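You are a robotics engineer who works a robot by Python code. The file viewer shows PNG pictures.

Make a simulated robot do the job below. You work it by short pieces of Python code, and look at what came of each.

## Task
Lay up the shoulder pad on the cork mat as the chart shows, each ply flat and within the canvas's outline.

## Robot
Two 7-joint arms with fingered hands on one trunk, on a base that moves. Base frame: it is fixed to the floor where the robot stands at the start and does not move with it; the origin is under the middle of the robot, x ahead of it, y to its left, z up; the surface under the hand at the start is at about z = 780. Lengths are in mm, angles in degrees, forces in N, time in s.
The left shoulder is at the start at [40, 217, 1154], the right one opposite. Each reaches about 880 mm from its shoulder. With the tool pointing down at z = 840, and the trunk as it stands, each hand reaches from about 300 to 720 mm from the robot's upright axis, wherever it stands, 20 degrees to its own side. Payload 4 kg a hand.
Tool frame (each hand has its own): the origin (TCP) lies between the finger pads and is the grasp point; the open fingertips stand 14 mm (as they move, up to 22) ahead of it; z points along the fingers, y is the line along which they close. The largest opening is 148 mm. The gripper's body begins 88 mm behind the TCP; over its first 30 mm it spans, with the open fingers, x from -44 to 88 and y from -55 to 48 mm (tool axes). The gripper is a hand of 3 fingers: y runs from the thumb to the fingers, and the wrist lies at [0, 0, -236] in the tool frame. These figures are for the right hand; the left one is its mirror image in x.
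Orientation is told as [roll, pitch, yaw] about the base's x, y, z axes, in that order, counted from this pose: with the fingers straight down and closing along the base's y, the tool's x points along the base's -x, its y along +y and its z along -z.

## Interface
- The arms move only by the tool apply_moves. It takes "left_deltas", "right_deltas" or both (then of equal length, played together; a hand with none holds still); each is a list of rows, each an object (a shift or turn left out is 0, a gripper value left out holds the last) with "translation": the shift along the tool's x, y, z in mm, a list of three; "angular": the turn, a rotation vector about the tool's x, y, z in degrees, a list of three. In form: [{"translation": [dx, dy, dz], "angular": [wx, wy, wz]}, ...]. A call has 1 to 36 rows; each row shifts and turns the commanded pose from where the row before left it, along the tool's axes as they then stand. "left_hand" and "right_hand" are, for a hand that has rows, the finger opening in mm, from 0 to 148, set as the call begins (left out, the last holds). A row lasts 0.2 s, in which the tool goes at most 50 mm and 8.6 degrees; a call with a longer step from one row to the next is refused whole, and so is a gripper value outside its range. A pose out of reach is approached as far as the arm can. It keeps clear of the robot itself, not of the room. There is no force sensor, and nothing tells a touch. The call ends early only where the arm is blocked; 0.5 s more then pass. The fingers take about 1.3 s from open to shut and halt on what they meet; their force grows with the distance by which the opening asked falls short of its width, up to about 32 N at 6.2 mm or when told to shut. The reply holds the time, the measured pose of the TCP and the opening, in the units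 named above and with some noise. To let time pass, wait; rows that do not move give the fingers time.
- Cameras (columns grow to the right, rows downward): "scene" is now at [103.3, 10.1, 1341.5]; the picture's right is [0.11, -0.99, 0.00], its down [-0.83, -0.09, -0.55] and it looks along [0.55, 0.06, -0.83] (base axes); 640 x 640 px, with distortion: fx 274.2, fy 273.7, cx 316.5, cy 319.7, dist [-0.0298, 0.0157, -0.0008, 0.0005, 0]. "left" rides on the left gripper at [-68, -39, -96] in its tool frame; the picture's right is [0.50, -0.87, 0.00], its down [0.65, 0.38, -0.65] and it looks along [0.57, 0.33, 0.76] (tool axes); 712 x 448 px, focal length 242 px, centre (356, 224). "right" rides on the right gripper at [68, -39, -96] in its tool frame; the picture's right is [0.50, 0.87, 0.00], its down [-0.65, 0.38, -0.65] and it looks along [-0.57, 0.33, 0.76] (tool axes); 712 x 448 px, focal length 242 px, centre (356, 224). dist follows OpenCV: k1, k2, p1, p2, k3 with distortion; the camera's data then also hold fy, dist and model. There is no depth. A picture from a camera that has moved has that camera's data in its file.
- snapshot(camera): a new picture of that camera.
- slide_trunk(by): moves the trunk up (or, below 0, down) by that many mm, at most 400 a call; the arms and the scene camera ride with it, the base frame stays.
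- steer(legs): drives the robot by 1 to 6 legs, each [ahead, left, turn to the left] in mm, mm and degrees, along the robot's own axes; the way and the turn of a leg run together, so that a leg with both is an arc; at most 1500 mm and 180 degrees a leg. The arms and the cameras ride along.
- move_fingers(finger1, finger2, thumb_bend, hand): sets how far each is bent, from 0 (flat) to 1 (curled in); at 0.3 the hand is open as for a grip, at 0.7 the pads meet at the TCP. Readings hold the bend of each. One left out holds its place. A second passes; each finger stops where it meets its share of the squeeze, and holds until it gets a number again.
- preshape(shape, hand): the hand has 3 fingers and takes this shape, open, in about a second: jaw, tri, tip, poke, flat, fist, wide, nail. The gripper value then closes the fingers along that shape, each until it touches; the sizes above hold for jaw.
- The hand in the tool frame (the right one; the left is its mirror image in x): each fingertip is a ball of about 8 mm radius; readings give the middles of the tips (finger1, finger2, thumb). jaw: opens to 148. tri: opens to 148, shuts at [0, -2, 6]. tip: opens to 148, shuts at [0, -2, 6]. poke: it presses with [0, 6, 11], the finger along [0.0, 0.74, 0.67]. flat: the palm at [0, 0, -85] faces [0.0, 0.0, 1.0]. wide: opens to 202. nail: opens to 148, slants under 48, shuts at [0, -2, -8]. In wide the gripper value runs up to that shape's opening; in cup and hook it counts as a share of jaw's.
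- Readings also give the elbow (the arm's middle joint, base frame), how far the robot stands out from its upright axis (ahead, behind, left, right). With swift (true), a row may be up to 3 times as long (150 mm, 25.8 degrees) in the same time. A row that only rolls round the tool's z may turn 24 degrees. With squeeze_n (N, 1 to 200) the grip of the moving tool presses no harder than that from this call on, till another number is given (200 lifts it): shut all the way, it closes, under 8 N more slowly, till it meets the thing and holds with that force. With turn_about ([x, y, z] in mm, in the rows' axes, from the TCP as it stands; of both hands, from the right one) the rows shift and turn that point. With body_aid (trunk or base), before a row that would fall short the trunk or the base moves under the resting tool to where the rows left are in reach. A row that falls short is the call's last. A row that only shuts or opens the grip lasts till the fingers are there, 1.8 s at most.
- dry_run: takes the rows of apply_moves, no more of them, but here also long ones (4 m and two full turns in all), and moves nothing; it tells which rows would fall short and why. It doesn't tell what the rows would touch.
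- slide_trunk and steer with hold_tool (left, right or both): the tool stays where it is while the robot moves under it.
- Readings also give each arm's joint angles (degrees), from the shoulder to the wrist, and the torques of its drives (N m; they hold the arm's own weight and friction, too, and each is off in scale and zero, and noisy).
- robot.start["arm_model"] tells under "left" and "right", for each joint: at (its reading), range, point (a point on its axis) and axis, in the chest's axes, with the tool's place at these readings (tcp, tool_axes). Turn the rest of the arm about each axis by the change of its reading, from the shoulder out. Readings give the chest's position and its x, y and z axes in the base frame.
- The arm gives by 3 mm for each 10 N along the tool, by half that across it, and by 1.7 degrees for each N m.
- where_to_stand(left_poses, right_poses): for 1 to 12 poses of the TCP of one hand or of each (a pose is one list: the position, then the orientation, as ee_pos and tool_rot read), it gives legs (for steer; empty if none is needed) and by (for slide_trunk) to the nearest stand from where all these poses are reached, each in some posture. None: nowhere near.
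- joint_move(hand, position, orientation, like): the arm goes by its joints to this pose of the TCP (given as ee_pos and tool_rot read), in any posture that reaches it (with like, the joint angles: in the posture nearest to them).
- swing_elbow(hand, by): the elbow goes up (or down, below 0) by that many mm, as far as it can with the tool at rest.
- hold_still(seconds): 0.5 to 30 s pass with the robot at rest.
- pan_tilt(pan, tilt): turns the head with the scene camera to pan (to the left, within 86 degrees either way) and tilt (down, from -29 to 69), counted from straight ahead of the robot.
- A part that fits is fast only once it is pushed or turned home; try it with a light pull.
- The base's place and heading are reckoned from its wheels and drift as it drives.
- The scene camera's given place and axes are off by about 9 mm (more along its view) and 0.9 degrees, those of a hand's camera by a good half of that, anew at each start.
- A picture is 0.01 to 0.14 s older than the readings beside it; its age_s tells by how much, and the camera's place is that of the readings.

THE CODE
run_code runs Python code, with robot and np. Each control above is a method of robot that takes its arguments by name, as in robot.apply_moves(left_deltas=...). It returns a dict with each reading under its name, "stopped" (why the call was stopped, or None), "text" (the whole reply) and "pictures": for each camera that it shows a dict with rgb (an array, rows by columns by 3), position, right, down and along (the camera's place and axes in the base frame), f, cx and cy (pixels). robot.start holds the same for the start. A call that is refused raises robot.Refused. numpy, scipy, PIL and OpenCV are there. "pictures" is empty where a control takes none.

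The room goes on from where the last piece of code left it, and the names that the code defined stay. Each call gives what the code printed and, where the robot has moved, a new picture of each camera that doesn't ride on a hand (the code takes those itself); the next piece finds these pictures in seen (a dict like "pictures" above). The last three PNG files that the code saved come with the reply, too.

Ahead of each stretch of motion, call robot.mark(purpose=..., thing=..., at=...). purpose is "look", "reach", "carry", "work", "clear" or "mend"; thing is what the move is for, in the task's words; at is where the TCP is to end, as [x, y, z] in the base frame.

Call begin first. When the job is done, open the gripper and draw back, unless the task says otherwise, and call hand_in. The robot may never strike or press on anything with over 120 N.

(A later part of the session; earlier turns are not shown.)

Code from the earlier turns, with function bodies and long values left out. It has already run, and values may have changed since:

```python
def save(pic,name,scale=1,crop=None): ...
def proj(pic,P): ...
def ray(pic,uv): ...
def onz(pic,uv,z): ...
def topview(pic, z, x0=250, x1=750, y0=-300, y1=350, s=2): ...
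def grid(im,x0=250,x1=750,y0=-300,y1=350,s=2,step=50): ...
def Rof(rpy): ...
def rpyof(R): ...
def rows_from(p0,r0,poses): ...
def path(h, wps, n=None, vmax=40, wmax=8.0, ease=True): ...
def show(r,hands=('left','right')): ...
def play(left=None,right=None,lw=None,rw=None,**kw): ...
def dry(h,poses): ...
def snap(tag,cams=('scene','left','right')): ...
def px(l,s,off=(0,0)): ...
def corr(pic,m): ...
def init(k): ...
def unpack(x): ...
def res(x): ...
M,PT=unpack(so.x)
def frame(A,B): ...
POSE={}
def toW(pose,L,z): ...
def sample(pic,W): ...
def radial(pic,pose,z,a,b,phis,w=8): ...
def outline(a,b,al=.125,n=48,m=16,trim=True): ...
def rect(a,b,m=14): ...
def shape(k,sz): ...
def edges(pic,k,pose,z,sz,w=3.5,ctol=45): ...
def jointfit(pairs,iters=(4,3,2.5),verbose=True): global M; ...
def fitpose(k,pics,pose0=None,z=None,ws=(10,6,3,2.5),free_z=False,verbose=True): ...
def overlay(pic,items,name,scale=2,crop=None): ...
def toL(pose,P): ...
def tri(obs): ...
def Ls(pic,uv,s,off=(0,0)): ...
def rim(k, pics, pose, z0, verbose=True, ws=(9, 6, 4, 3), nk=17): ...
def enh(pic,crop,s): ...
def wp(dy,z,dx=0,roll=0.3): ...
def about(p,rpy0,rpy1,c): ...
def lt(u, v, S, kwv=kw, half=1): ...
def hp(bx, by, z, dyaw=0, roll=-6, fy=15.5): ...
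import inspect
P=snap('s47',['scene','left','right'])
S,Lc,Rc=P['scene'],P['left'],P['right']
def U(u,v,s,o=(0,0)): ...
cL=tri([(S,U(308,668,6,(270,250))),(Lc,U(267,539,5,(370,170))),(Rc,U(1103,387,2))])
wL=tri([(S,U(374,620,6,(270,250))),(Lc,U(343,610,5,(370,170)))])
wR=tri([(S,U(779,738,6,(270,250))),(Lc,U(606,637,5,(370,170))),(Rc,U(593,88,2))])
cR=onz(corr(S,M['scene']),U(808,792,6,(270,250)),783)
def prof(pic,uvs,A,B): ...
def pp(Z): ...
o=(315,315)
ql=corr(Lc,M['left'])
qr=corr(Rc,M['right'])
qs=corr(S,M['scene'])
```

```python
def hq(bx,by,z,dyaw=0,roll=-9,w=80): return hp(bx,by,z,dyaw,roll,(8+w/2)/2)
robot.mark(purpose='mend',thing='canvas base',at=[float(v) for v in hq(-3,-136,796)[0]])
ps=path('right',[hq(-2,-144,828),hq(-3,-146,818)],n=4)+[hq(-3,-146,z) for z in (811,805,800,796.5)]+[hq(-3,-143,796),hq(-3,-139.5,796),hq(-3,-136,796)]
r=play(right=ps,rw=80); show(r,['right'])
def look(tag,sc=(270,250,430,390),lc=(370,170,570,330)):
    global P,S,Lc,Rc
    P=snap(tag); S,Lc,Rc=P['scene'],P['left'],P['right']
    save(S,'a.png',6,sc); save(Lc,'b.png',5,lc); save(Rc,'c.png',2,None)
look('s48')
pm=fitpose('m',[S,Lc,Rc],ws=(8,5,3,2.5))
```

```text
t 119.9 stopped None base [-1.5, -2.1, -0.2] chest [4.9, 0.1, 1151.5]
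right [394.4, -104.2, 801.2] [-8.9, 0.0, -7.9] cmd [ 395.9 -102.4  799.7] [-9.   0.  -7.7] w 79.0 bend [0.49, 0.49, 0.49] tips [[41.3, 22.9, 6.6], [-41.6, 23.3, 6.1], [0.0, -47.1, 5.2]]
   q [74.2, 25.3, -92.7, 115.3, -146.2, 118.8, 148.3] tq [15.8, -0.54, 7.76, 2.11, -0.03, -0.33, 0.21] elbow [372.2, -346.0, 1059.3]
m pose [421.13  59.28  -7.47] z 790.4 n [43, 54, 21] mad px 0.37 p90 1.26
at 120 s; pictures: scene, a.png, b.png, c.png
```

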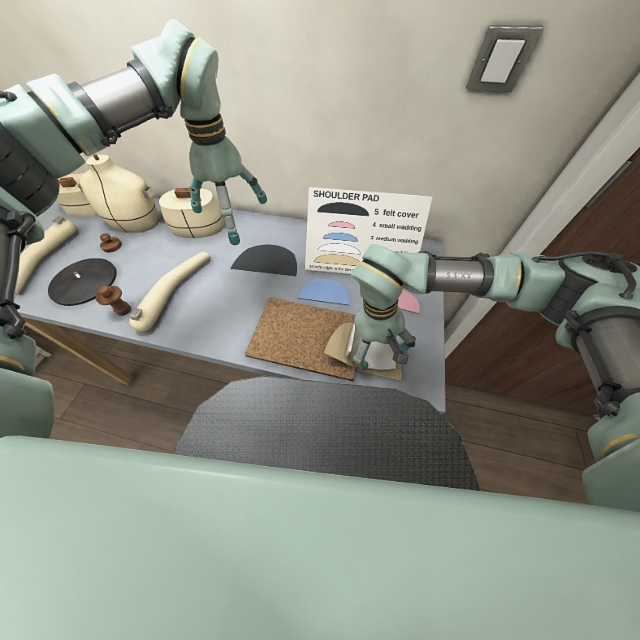

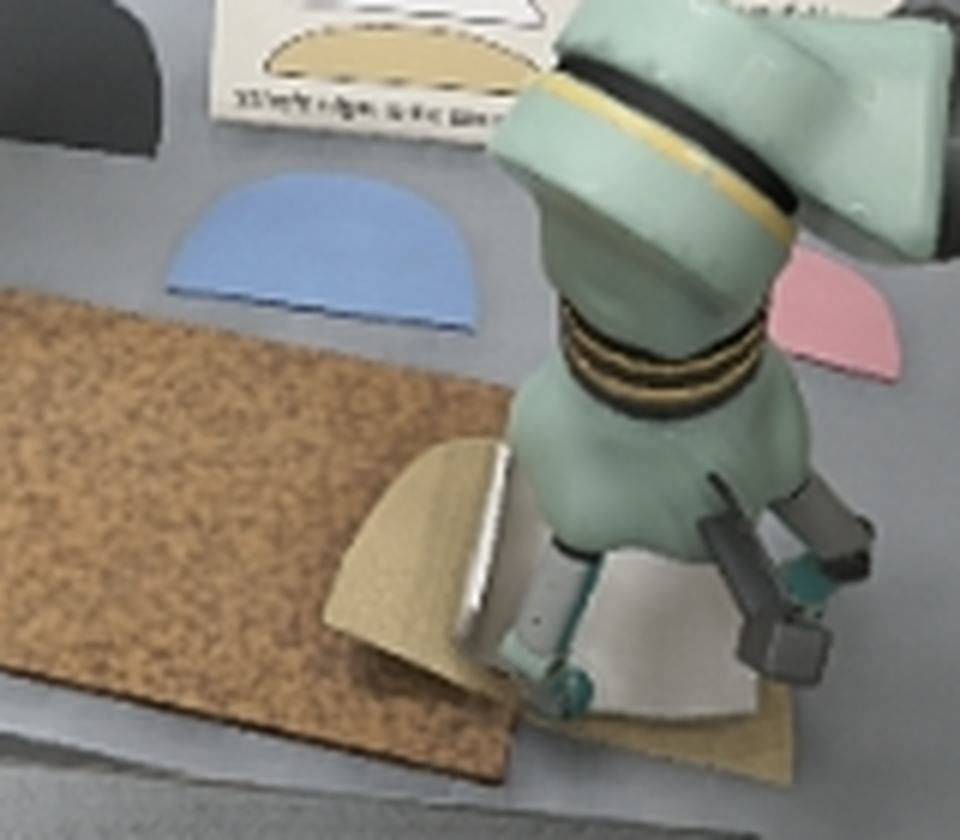

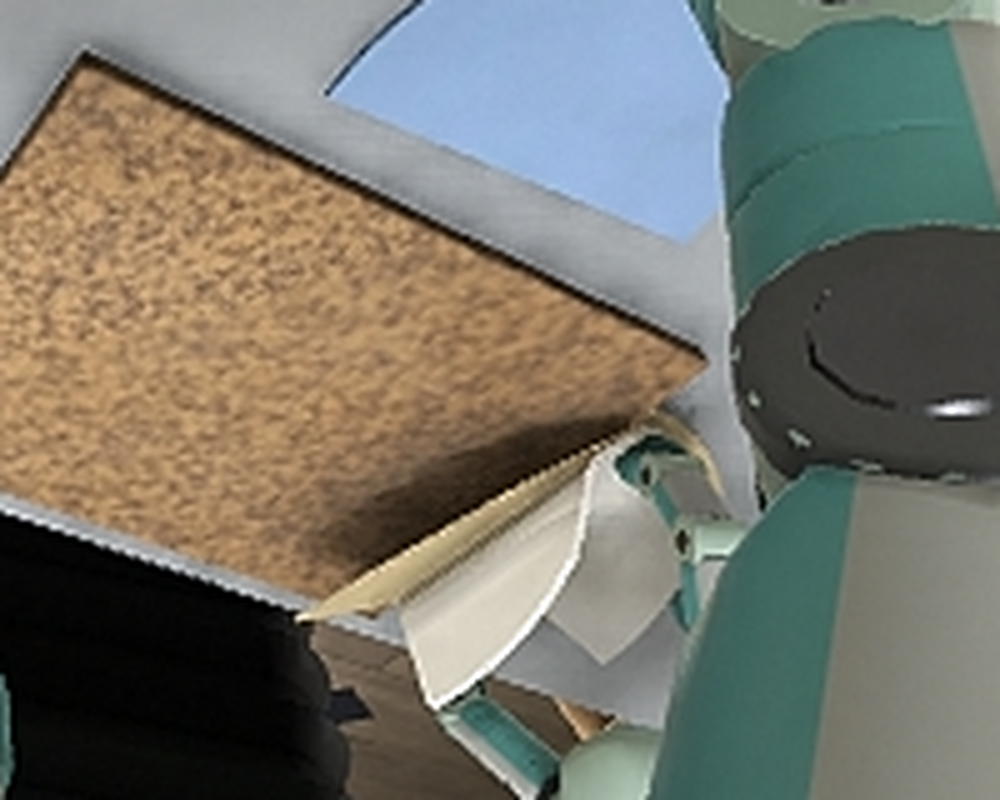

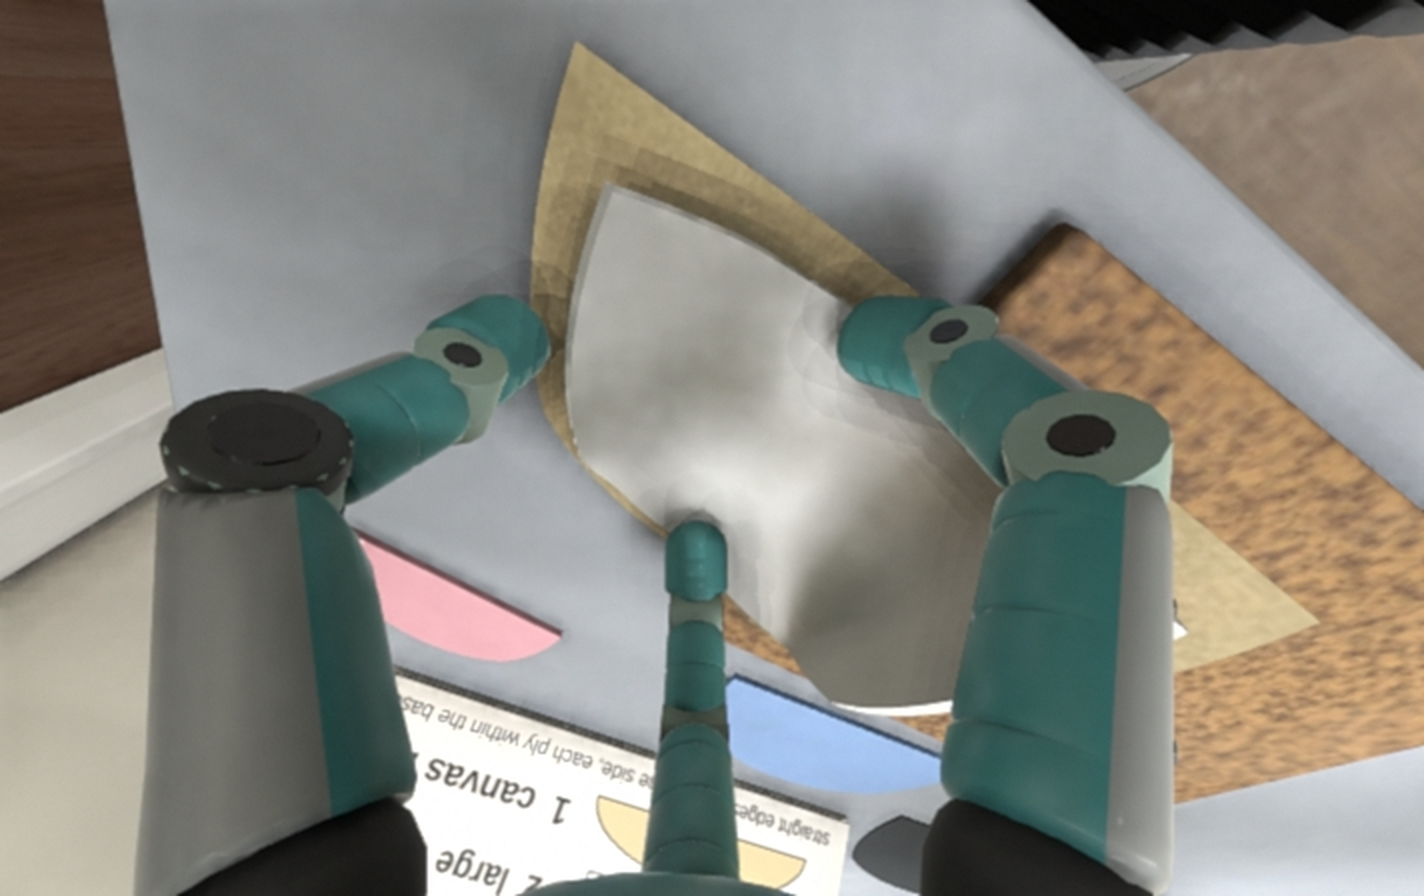

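```python
POSE['m']=np.array([421.1,59.4,-7.6]); MY=-7.6
cL=tri([(S,U(324,622,6,(270,250))),(Lc,U(297,621,5,(370,170))),(Rc,U(1318,623,2))])
cR=tri([(S,U(793,783,6,(270,250))),(Rc,U(577,42,2))])
wR=tri([(S,U(756,710,6,(270,250))),(Lc,U(604,664,5,(370,170))),(Rc,U(610,184,2))])
for n,p in dict(cL=cL,cR=cR,wR=wR).items(): print(n,np.round(p,1),np.round(toL(POSE['m'],np.ravel(p)),1))
tp=np.array(r['right_fingertips']); W=np.array(r['right_ee_pos'])+tp@Rof(r['right_tool_rot']).T
for w in W: print(np.round(toL(POSE['m'],w),1),round(w[2],1))
pl=toW(POSE['m'],[0,85],804); print(pl)
for yaw in (50,70,90):
    print(yaw); print(dry('left',path('left',[(pl+[20,10,80],[0,0,yaw]),(pl,[0,0,yaw])])))
```

```text
cL [356.8  16.1 830.5] [-58.  -51.5]
cR [ 333.1 -158.   778.4] [ -58.5 -227.2]
wR [ 347.  -137.8  808.8] [ -47.3 -205.3]
[ -46.  -143.9] 791.1
[  36.9 -143.8] 791.6
[  -5.1 -213. ] 803.3
[432.34 143.65 804.  ]
50
every row is in reach
left fingertips at the last pose, as now bent (base frame): [[446.0, 224.0, 801.0], [355.0, 115.0, 800.0], [495.0, 90.0, 800.0]]
None
70
every row is in reach
left fingertips at the last pose, as now bent (base frame): [[418.0, 224.0, 801.0], [369.0, 90.0, 800.0], [509.0, 115.0, 800.0]]
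None
90
every row is in reach
left fingertips at the last pose, as now bent (base frame): [[391.0, 214.0, 801.0], [391.0, 72.0, 800.0], [514.0, 143.0, 800.0]]
None
at 121 s; pictures: scene
```

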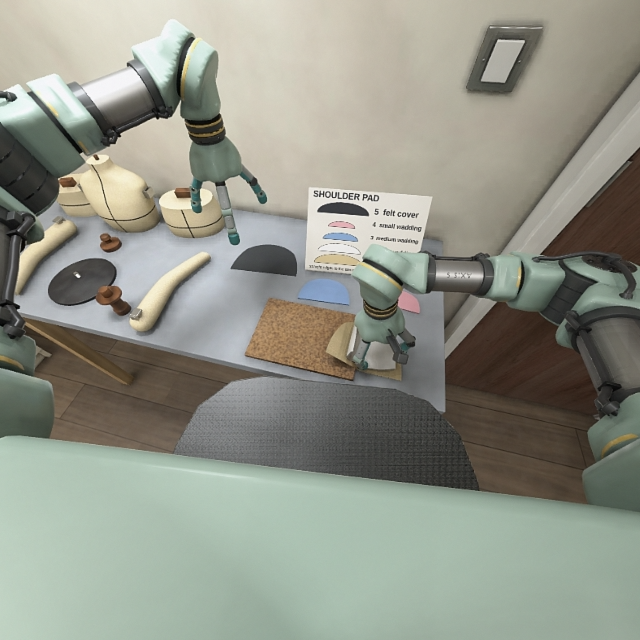

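```python
pl=toW(POSE['m'],[8,82],801.0)
robot.mark(purpose='mend',thing='cork mat',at=[float(v) for v in pl])
ps=path('left',[(pl+[40,25,85],[0,0,50]),(pl+[0,0,14],[0,0,50])],vmax=38)+[(pl+[0,0,6],[0,0,50]),(pl+[0,0,1.5],[0,0,50])]
r=play(left=ps,lw=56); show(r)
look('s49',lc=(0,0,712,448)); save(Lc,'b.png',2)
```

```text
t 122.9 stopped None base [-1.5, -2.1, -0.2] chest [5.2, -0.2, 1153.1]
left [439.5, 138.3, 805.1] [-0.2, 0.0, 50.0] cmd [439.9 139.6 802.5] [ 0.  0. 50.] w 53.8 bend [0.57, 0.57, 0.55] tips [[-29.6, 17.7, 6.0], [28.9, 17.3, 5.5], [-0.2, -34.5, 6.2]]
   q [70.4, 34.8, -84.7, 111.6, -142.9, 109.7, 0.6] tq [16.46, 0.73, 6.04, 2.35, 0.11, 0.14, -0.09] elbow [337.7, 400.3, 1050.5]
right [394.4, -104.1, 801.4] [-8.8, 0.0, -7.9] cmd [ 395.9 -102.4  799.7] [-9.   0.  -7.7] w 80.0 bend [0.48, 0.48, 0.49] tips [[41.8, 24.5, 6.7], [-42.3, 24.3, 5.6], [0.0, -47.1, 5.2]]
   q [73.9, 25.3, -92.8, 115.0, -146.4, 118.5, 148.2] tq [15.6, -0.39, 7.38, 2.18, 0.05, -0.25, 0.19] elbow [366.7, -346.2, 1053.4]
at 123 s; pictures: scene, a.png, c.png, b.png
```

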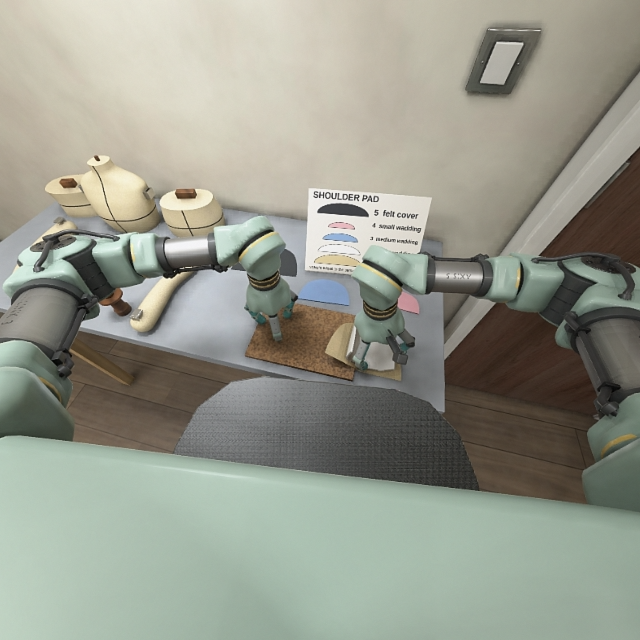

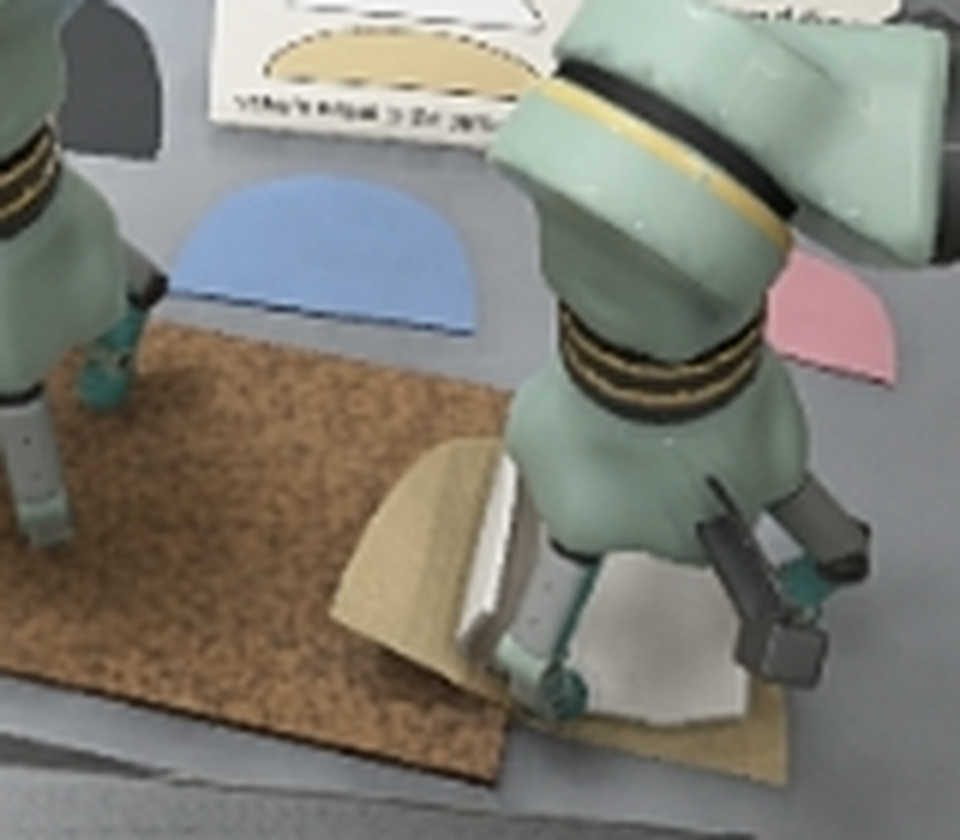

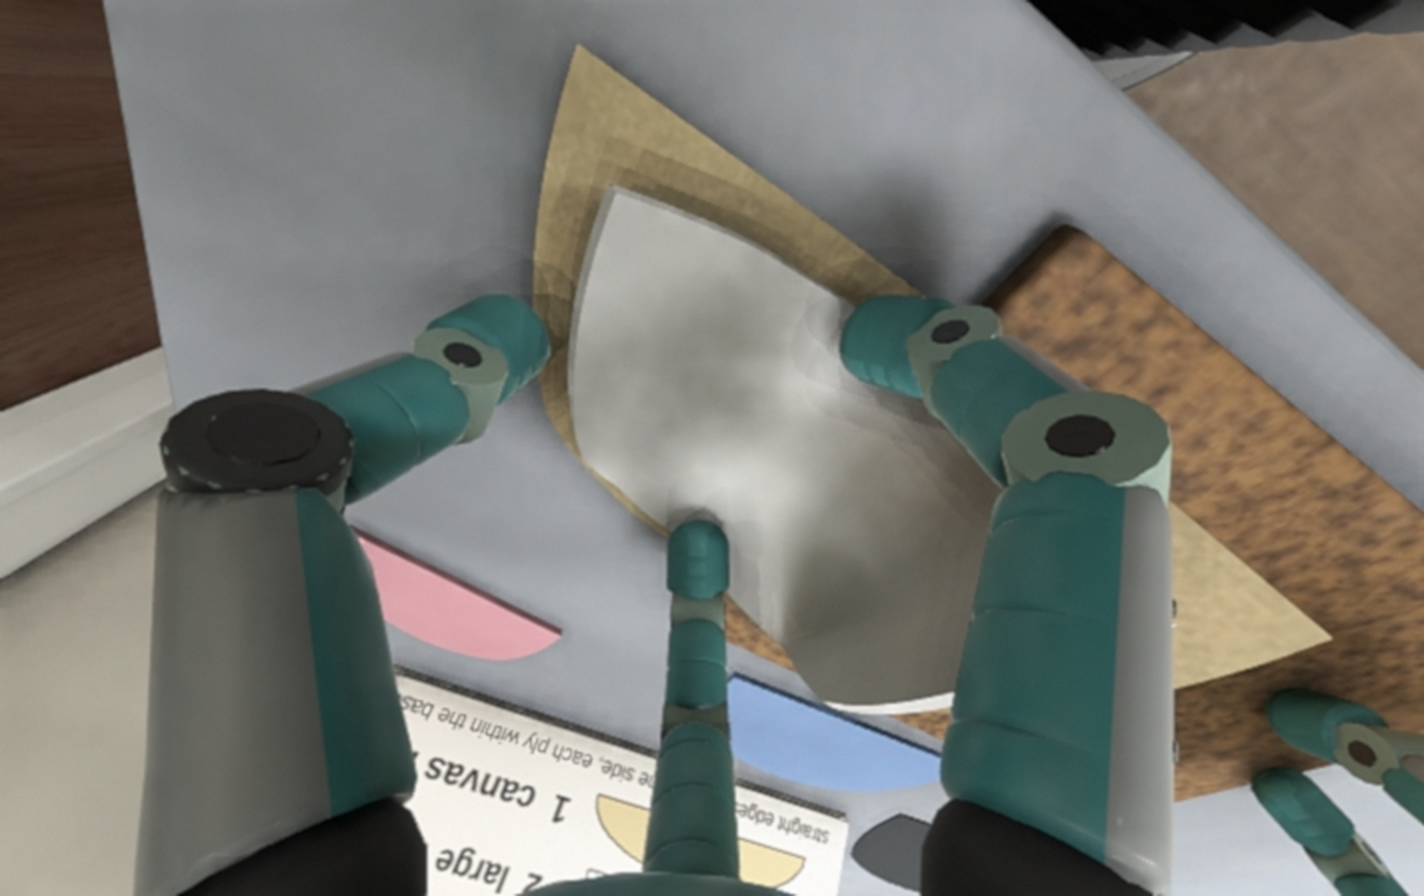

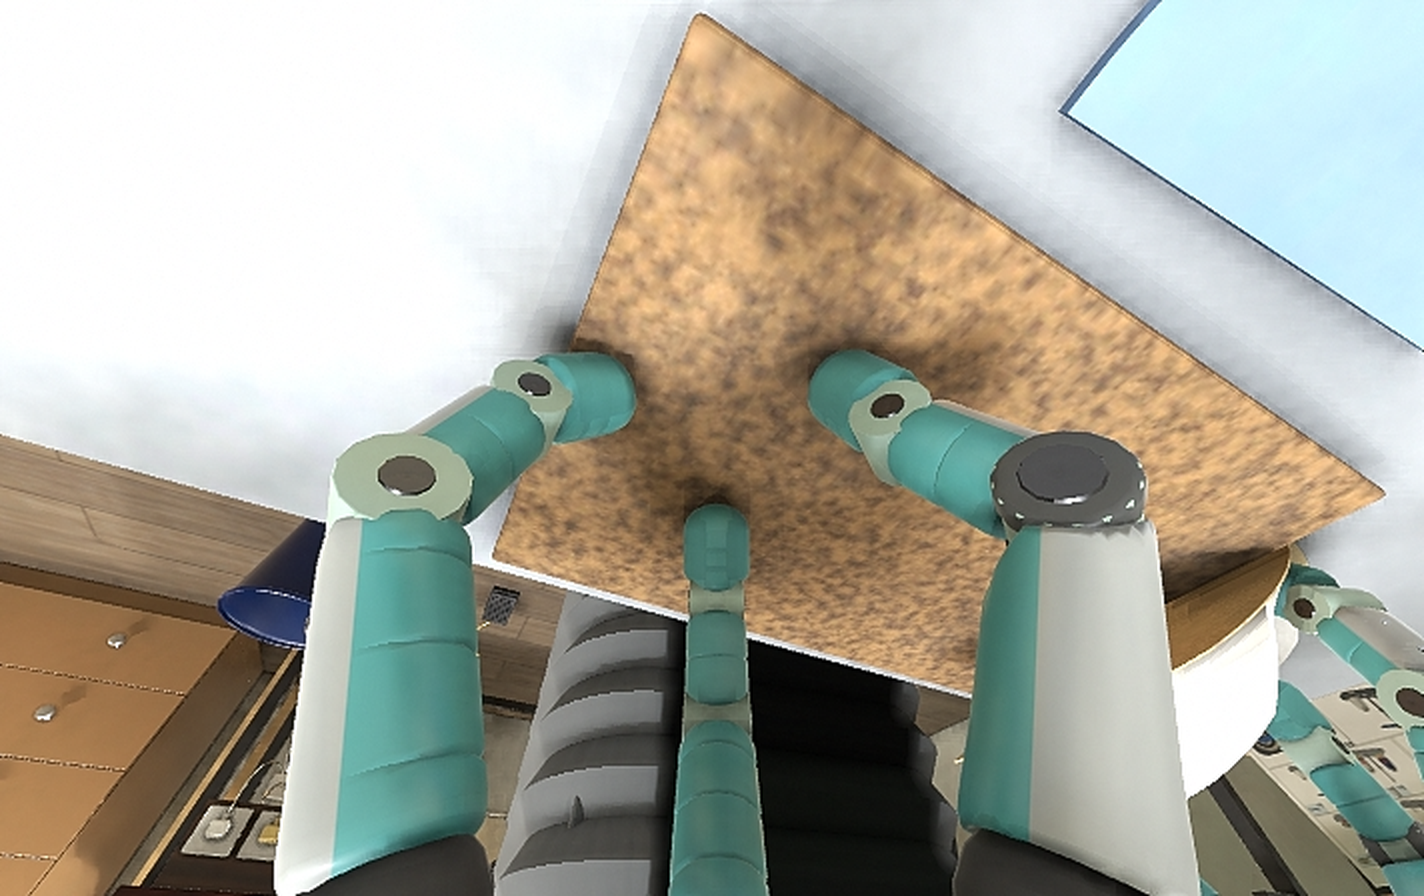

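```python
def lp(d,z): return (toW(POSE['m'],[8,82-d],z),[0,0,50])
robot.mark(purpose='mend',thing='cork mat',at=[float(v) for v in lp(7.5,800.5)[0]])
r=play(left=[lp(0,800.5),lp(2.5,800.5),lp(5,800.5),lp(7.5,800.5)]); show(r)
look('s50',lc=(0,0,712,448)); save(Lc,'b.png',2)
pm=fitpose('m',[S,Lc,Rc],pose0=[420.3,53,-7.6],ws=(8,5,3,2.5))
```

```text
t 124.3 stopped None base [-1.5, -2.1, -0.2] chest [4.7, 0.0, 1153.1]
left [439.4, 131.0, 804.4] [-0.1, -0.3, 50.1] cmd [438.9 132.2 800.5] [ 0.  0. 50.] w 57.9 bend [0.53, 0.54, 0.55] tips [[-33.2, 20.2, 5.9], [32.0, 19.0, 6.0], [-0.5, -36.5, 6.2]]
   q [70.6, 33.8, -85.0, 111.4, -143.2, 110.2, 1.1] tq [13.91, -0.34, 4.25, 2.19, 0.17, -0.26, -0.01] elbow [342.8, 393.6, 1049.9]
right [394.3, -103.9, 801.3] [-8.8, -0.1, -7.9] cmd [ 395.9 -102.4  799.7] [-9.   0.  -7.7] w 79.9 bend [0.48, 0.48, 0.49] tips [[41.8, 24.5, 6.7], [-42.3, 24.3, 5.6], [0.0, -47.1, 5.2]]
   q [73.9, 25.3, -92.8, 115.0, -146.4, 118.5, 148.2] tq [15.88, -0.31, 7.48, 2.42, 0.13, -0.14, 0.18] elbow [367.9, -345.1, 1056.5]
m pose [418.93  54.47  -7.87] z 790.4 n [26, 33] mad px 0.3 p90 1.04
at 124 s; pictures: scene, a.png, c.png, b.png
```

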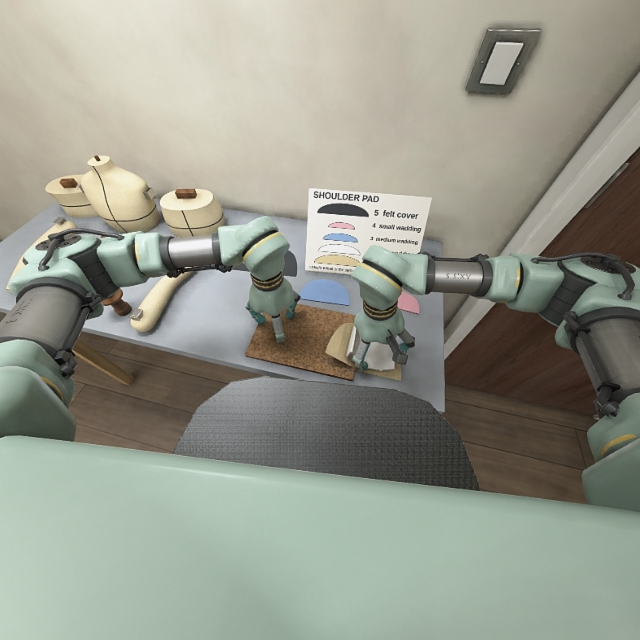

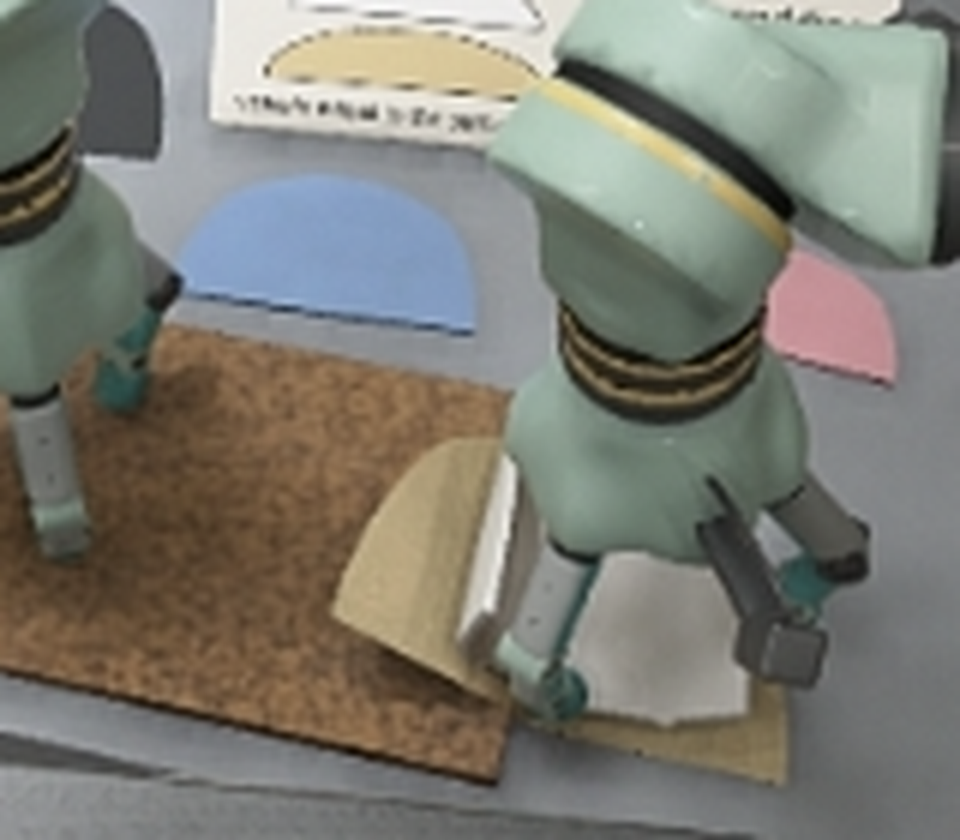

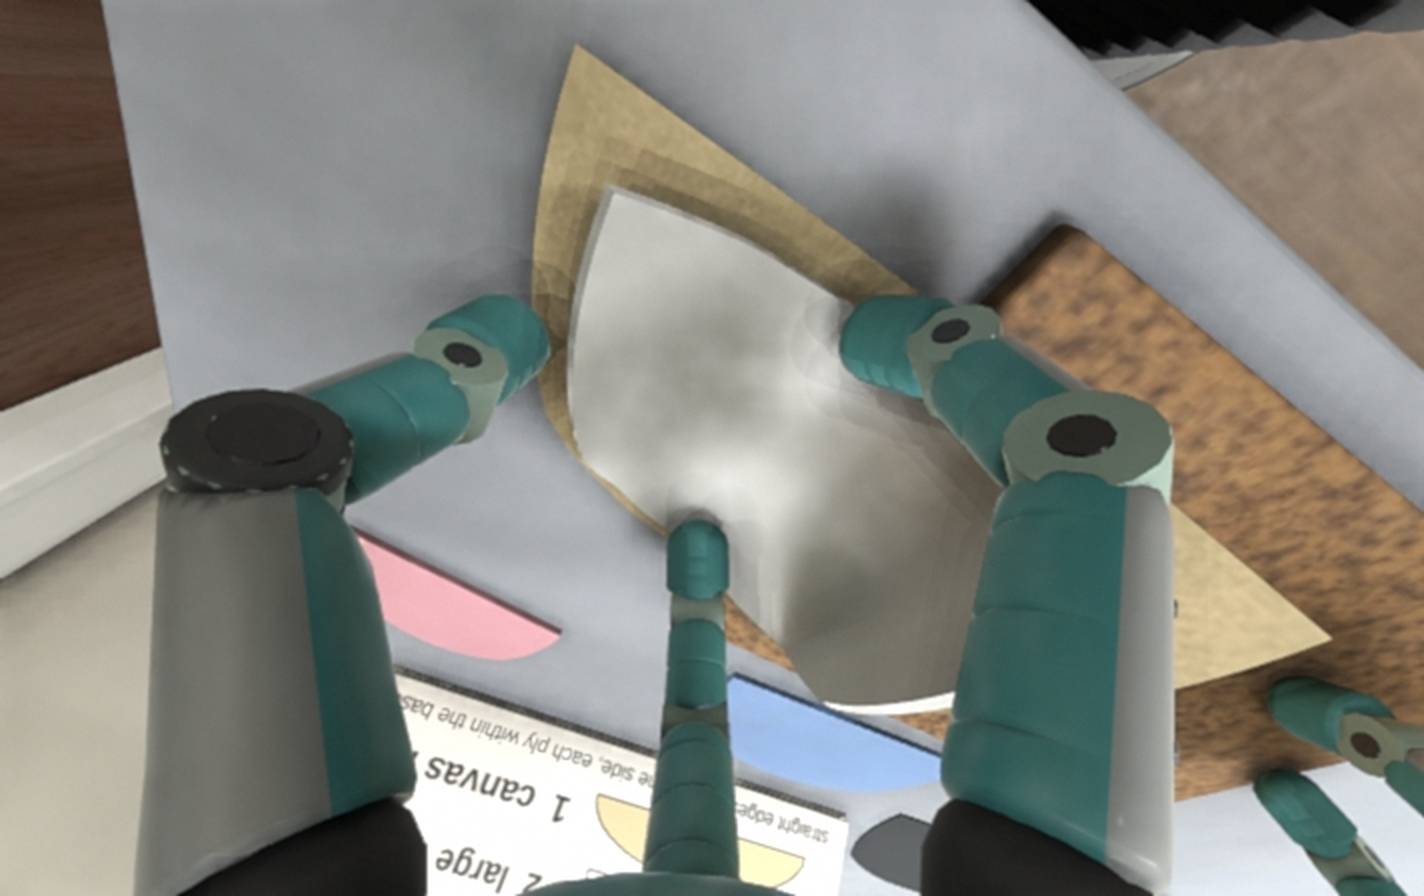

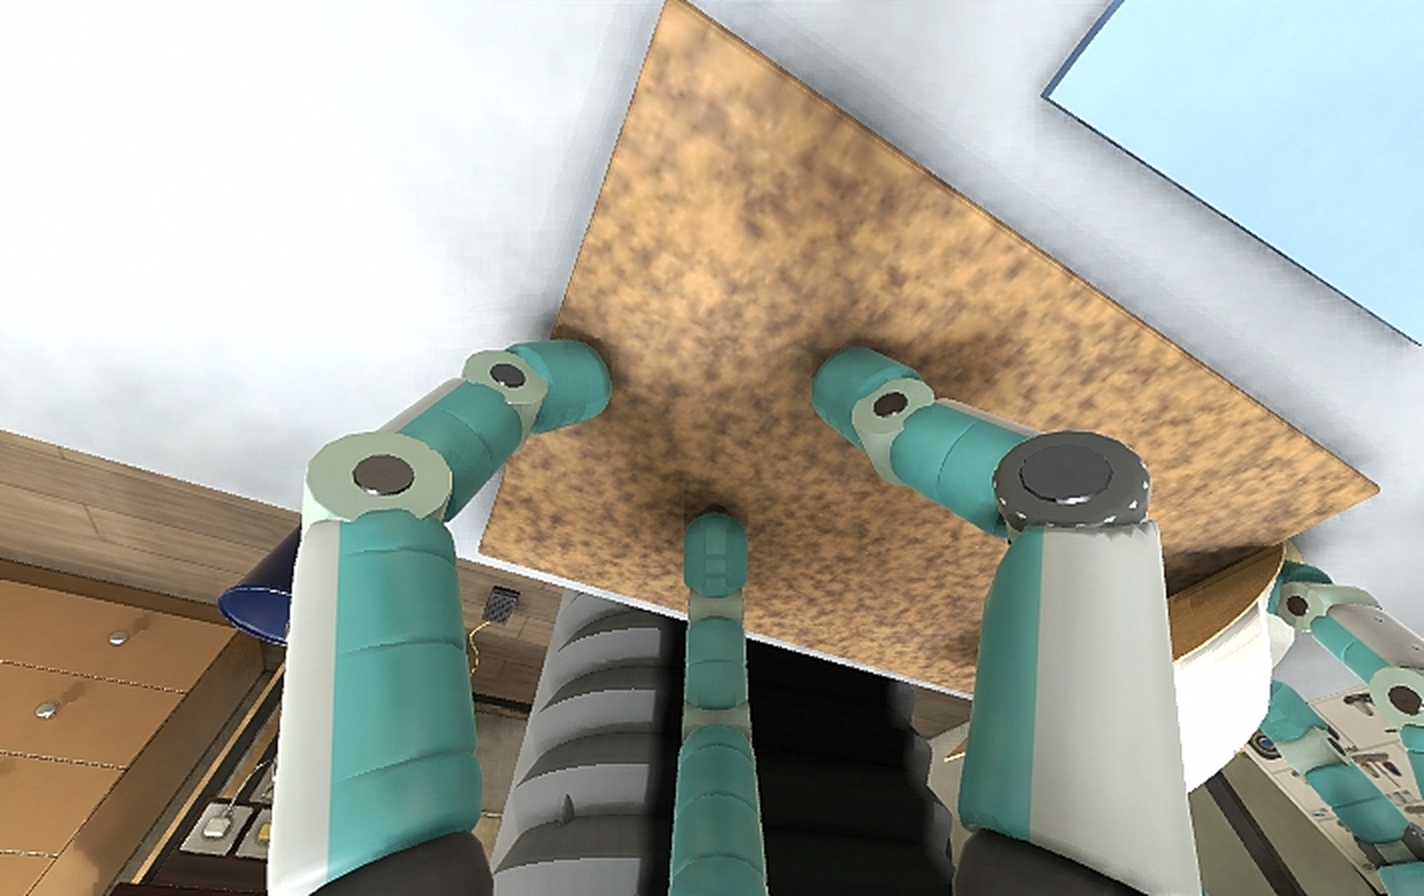

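```python
robot.mark(purpose='mend',thing='canvas base',at=[float(v) for v in hq(-3.5,-134.5,794)[0]])
r=play(right=[hq(-3.5,-140.5,794.5),hq(-3.5,-137.5,794),hq(-3.5,-134.5,794)]); show(r)
def balls(r,h='right'):
    tp=np.array(r[h+'_fingertips']); W=np.array(r[h+'_ee_pos'])+tp@Rof(r[h+'_tool_rot']).T
    print('balls',[tuple(np.round(np.r_[toL(POSE['m'],w),w[2]],1)) for w in W]); return W
balls(r)
look('s51',lc=(0,0,712,448)); save(Lc,'b.png',2)
```

```text
t 125.5 stopped None base [-1.5, -2.2, -0.2] chest [4.5, -0.5, 1152.4]
left [438.1, 131.6, 805.2] [0.2, 0.0, 49.8] cmd [438.9 132.2 800.5] [ 0.  0. 50.] w 55.0 bend [0.56, 0.55, 0.55] tips [[-30.0, 16.5, 6.2], [31.3, 19.1, 5.9], [-0.5, -36.5, 6.2]]
   q [70.5, 33.8, -84.9, 111.2, -142.8, 110.1, 0.9] tq [14.01, 0.59, 5.28, 1.81, -0.12, -0.6, -0.02] elbow [341.2, 391.6, 1049.9]
right [395.9, -96.7, 801.9] [-8.9, 0.0, -7.9] cmd [397.3 -95.2 797.7] [-9.   0.  -7.6] w 78.6 bend [0.49, 0.49, 0.49] tips [[42.5, 22.4, 5.6], [-42.7, 22.1, 5.8], [0.0, -47.1, 5.2]]
   q [73.8, 24.1, -92.7, 113.9, -146.3, 118.7, 148.3] tq [15.24, -1.57, 7.41, 2.5, -0.11, -0.9, 0.22] elbow [369.5, -340.3, 1059.7]
balls [(np.float64(-46.7), np.float64(-136.6), np.float64(792.9)), (np.float64(38.5), np.float64(-137.3), np.float64(792.8)), (np.float64(-4.6), np.float64(-205.4), np.float64(804.0))]
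at 125 s; pictures: scene, a.png, c.png, b.png
```

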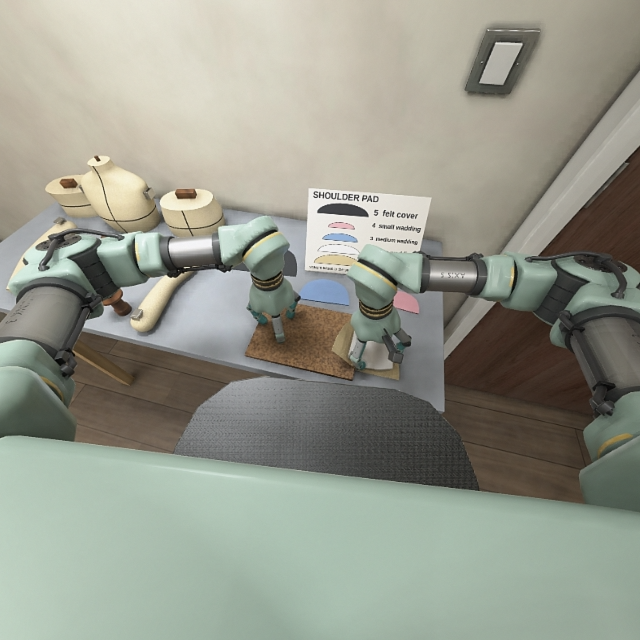

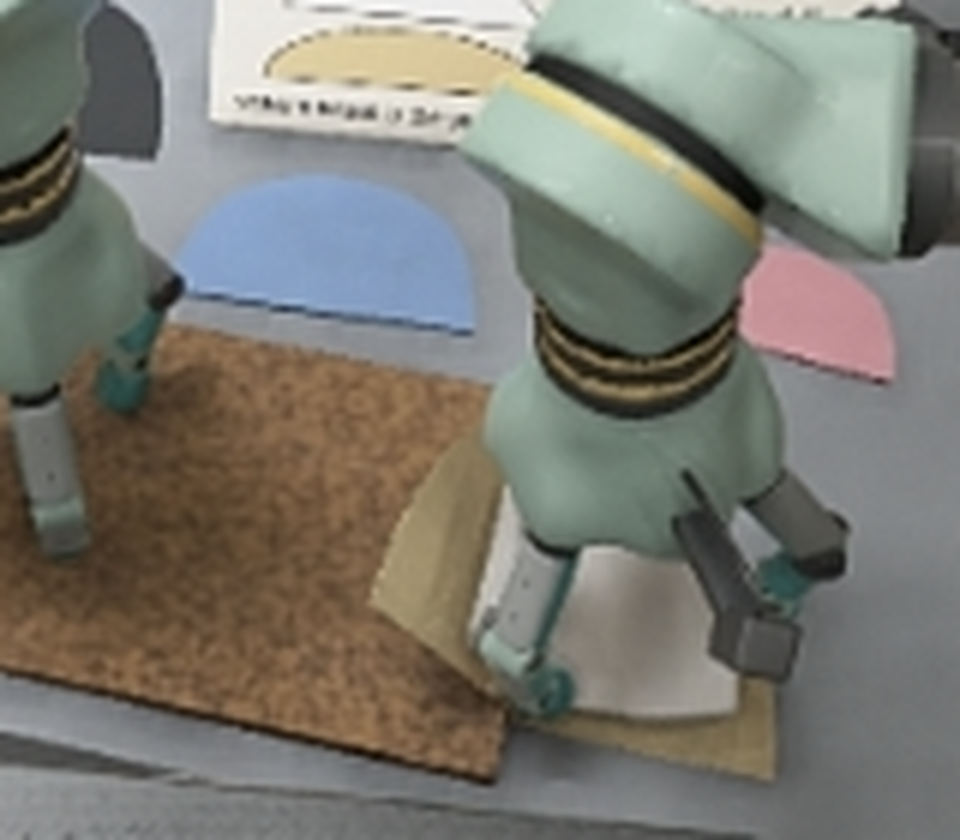

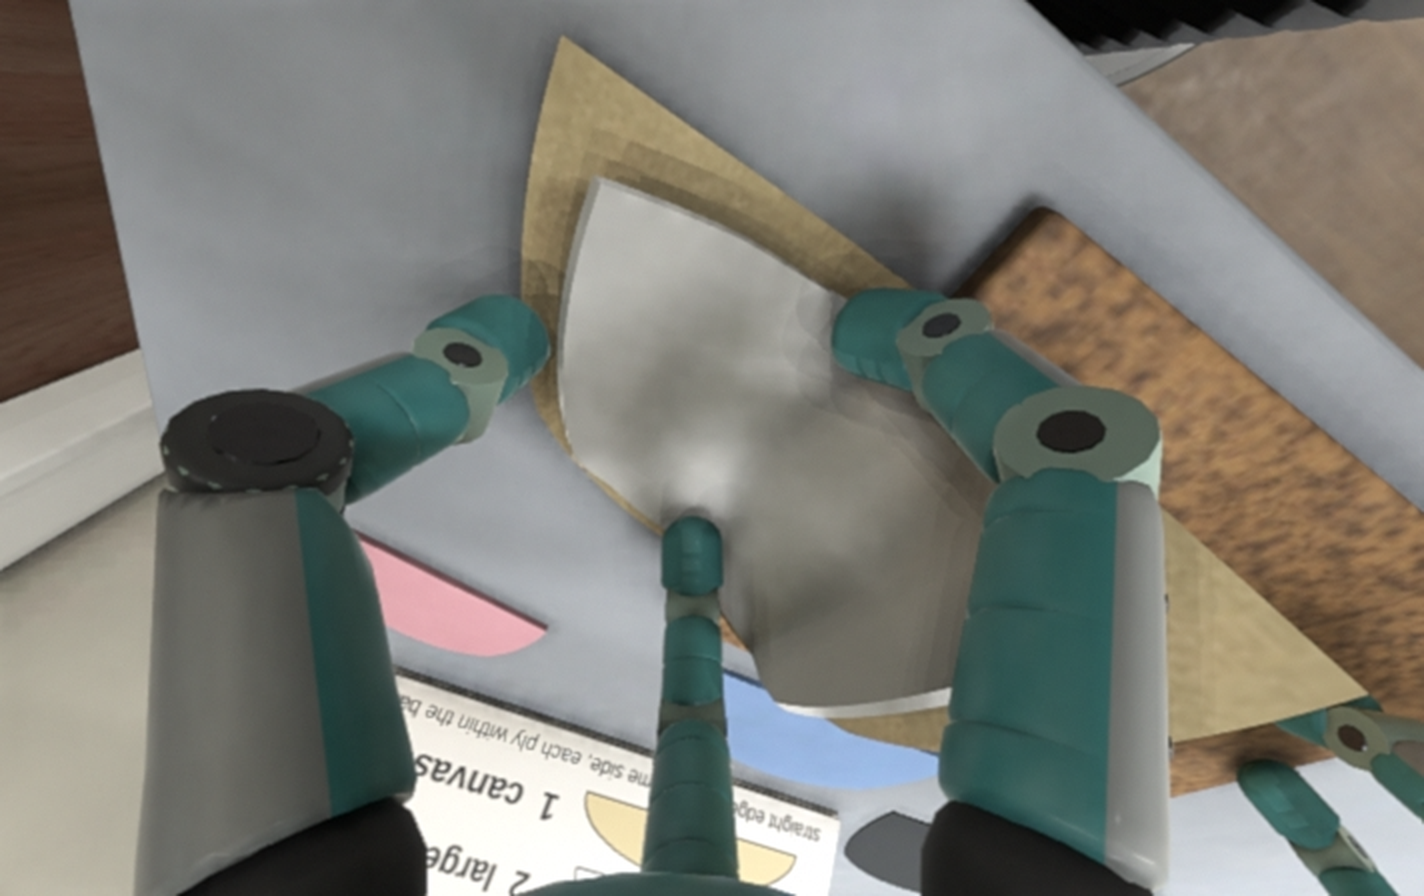

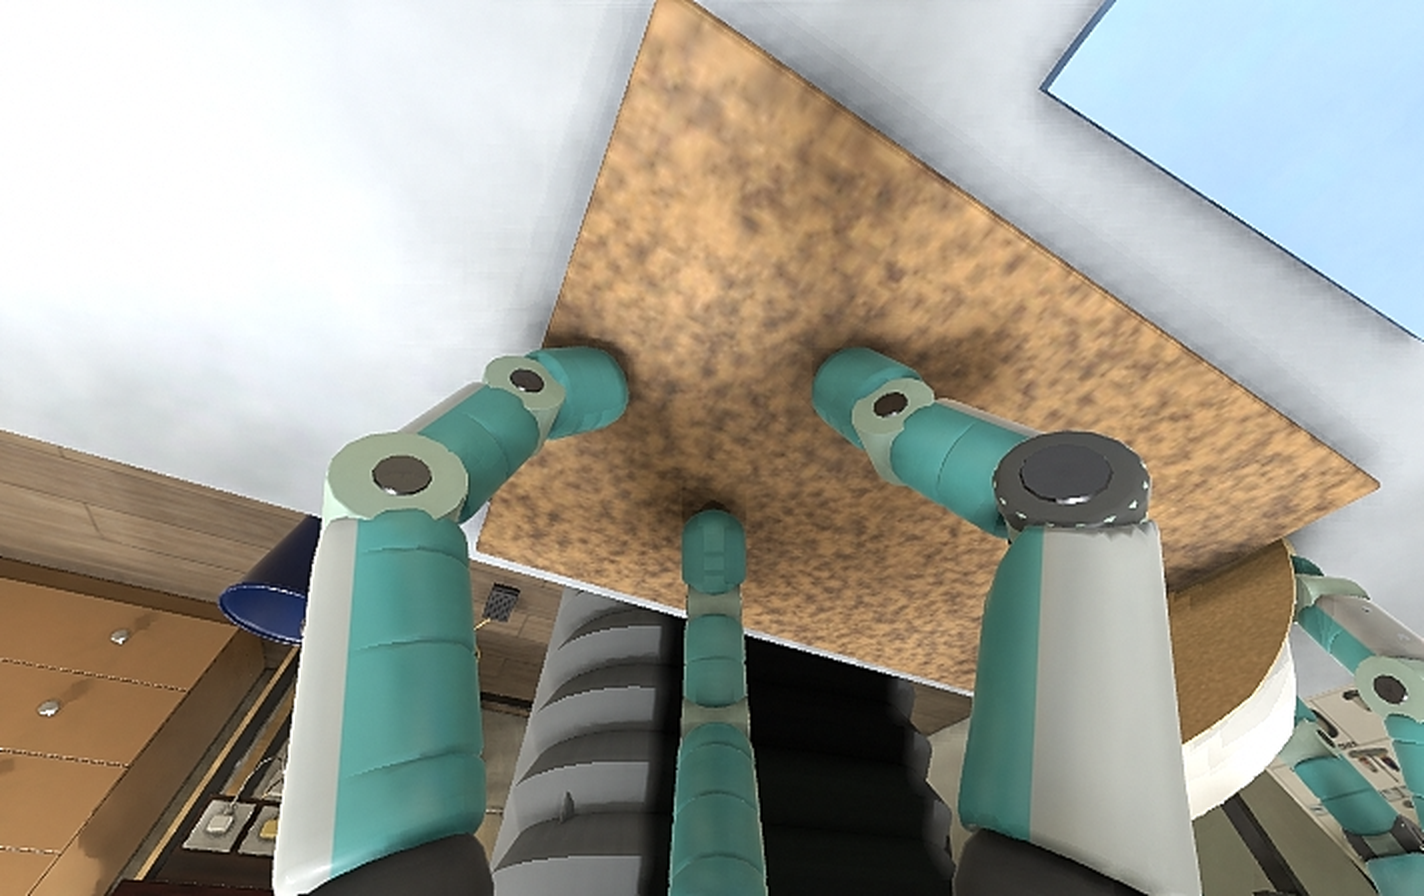

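```python
robot.mark(purpose='mend',thing='large wadding',at=[float(v) for v in hq(-3.5,-134,838)[0]])
r=play(right=path('right',[hq(-3.5,-137,805),hq(-3.5,-134,838)],vmax=12)); show(r,['right'])
look('s52',lc=(0,0,712,448)); save(S,'a.png',12,(305,310,415,390)); save(Lc,'b.png',6,(560,220,712,400))
```

```text
t 127.8 stopped None base [-1.5, -2.1, -0.2] chest [4.7, 0.5, 1153.4]
right [395.7, -94.3, 842.7] [-8.8, -0.2, -7.8] cmd [397.4 -94.7 841.7] [-9.   0.  -7.6] w 80.1 bend [0.48, 0.48, 0.49] tips [[42.1, 25.7, 5.5], [-43.1, 23.9, 6.0], [0.0, -47.1, 5.2]]
   q [78.3, 23.9, -90.6, 116.4, -143.0, 122.5, 148.1] tq [17.28, -0.53, 8.3, 1.93, 0.04, -0.04, 0.22] elbow [378.2, -337.9, 1083.8]
at 128 s; pictures: scene, c.png, a.png, b.png
```

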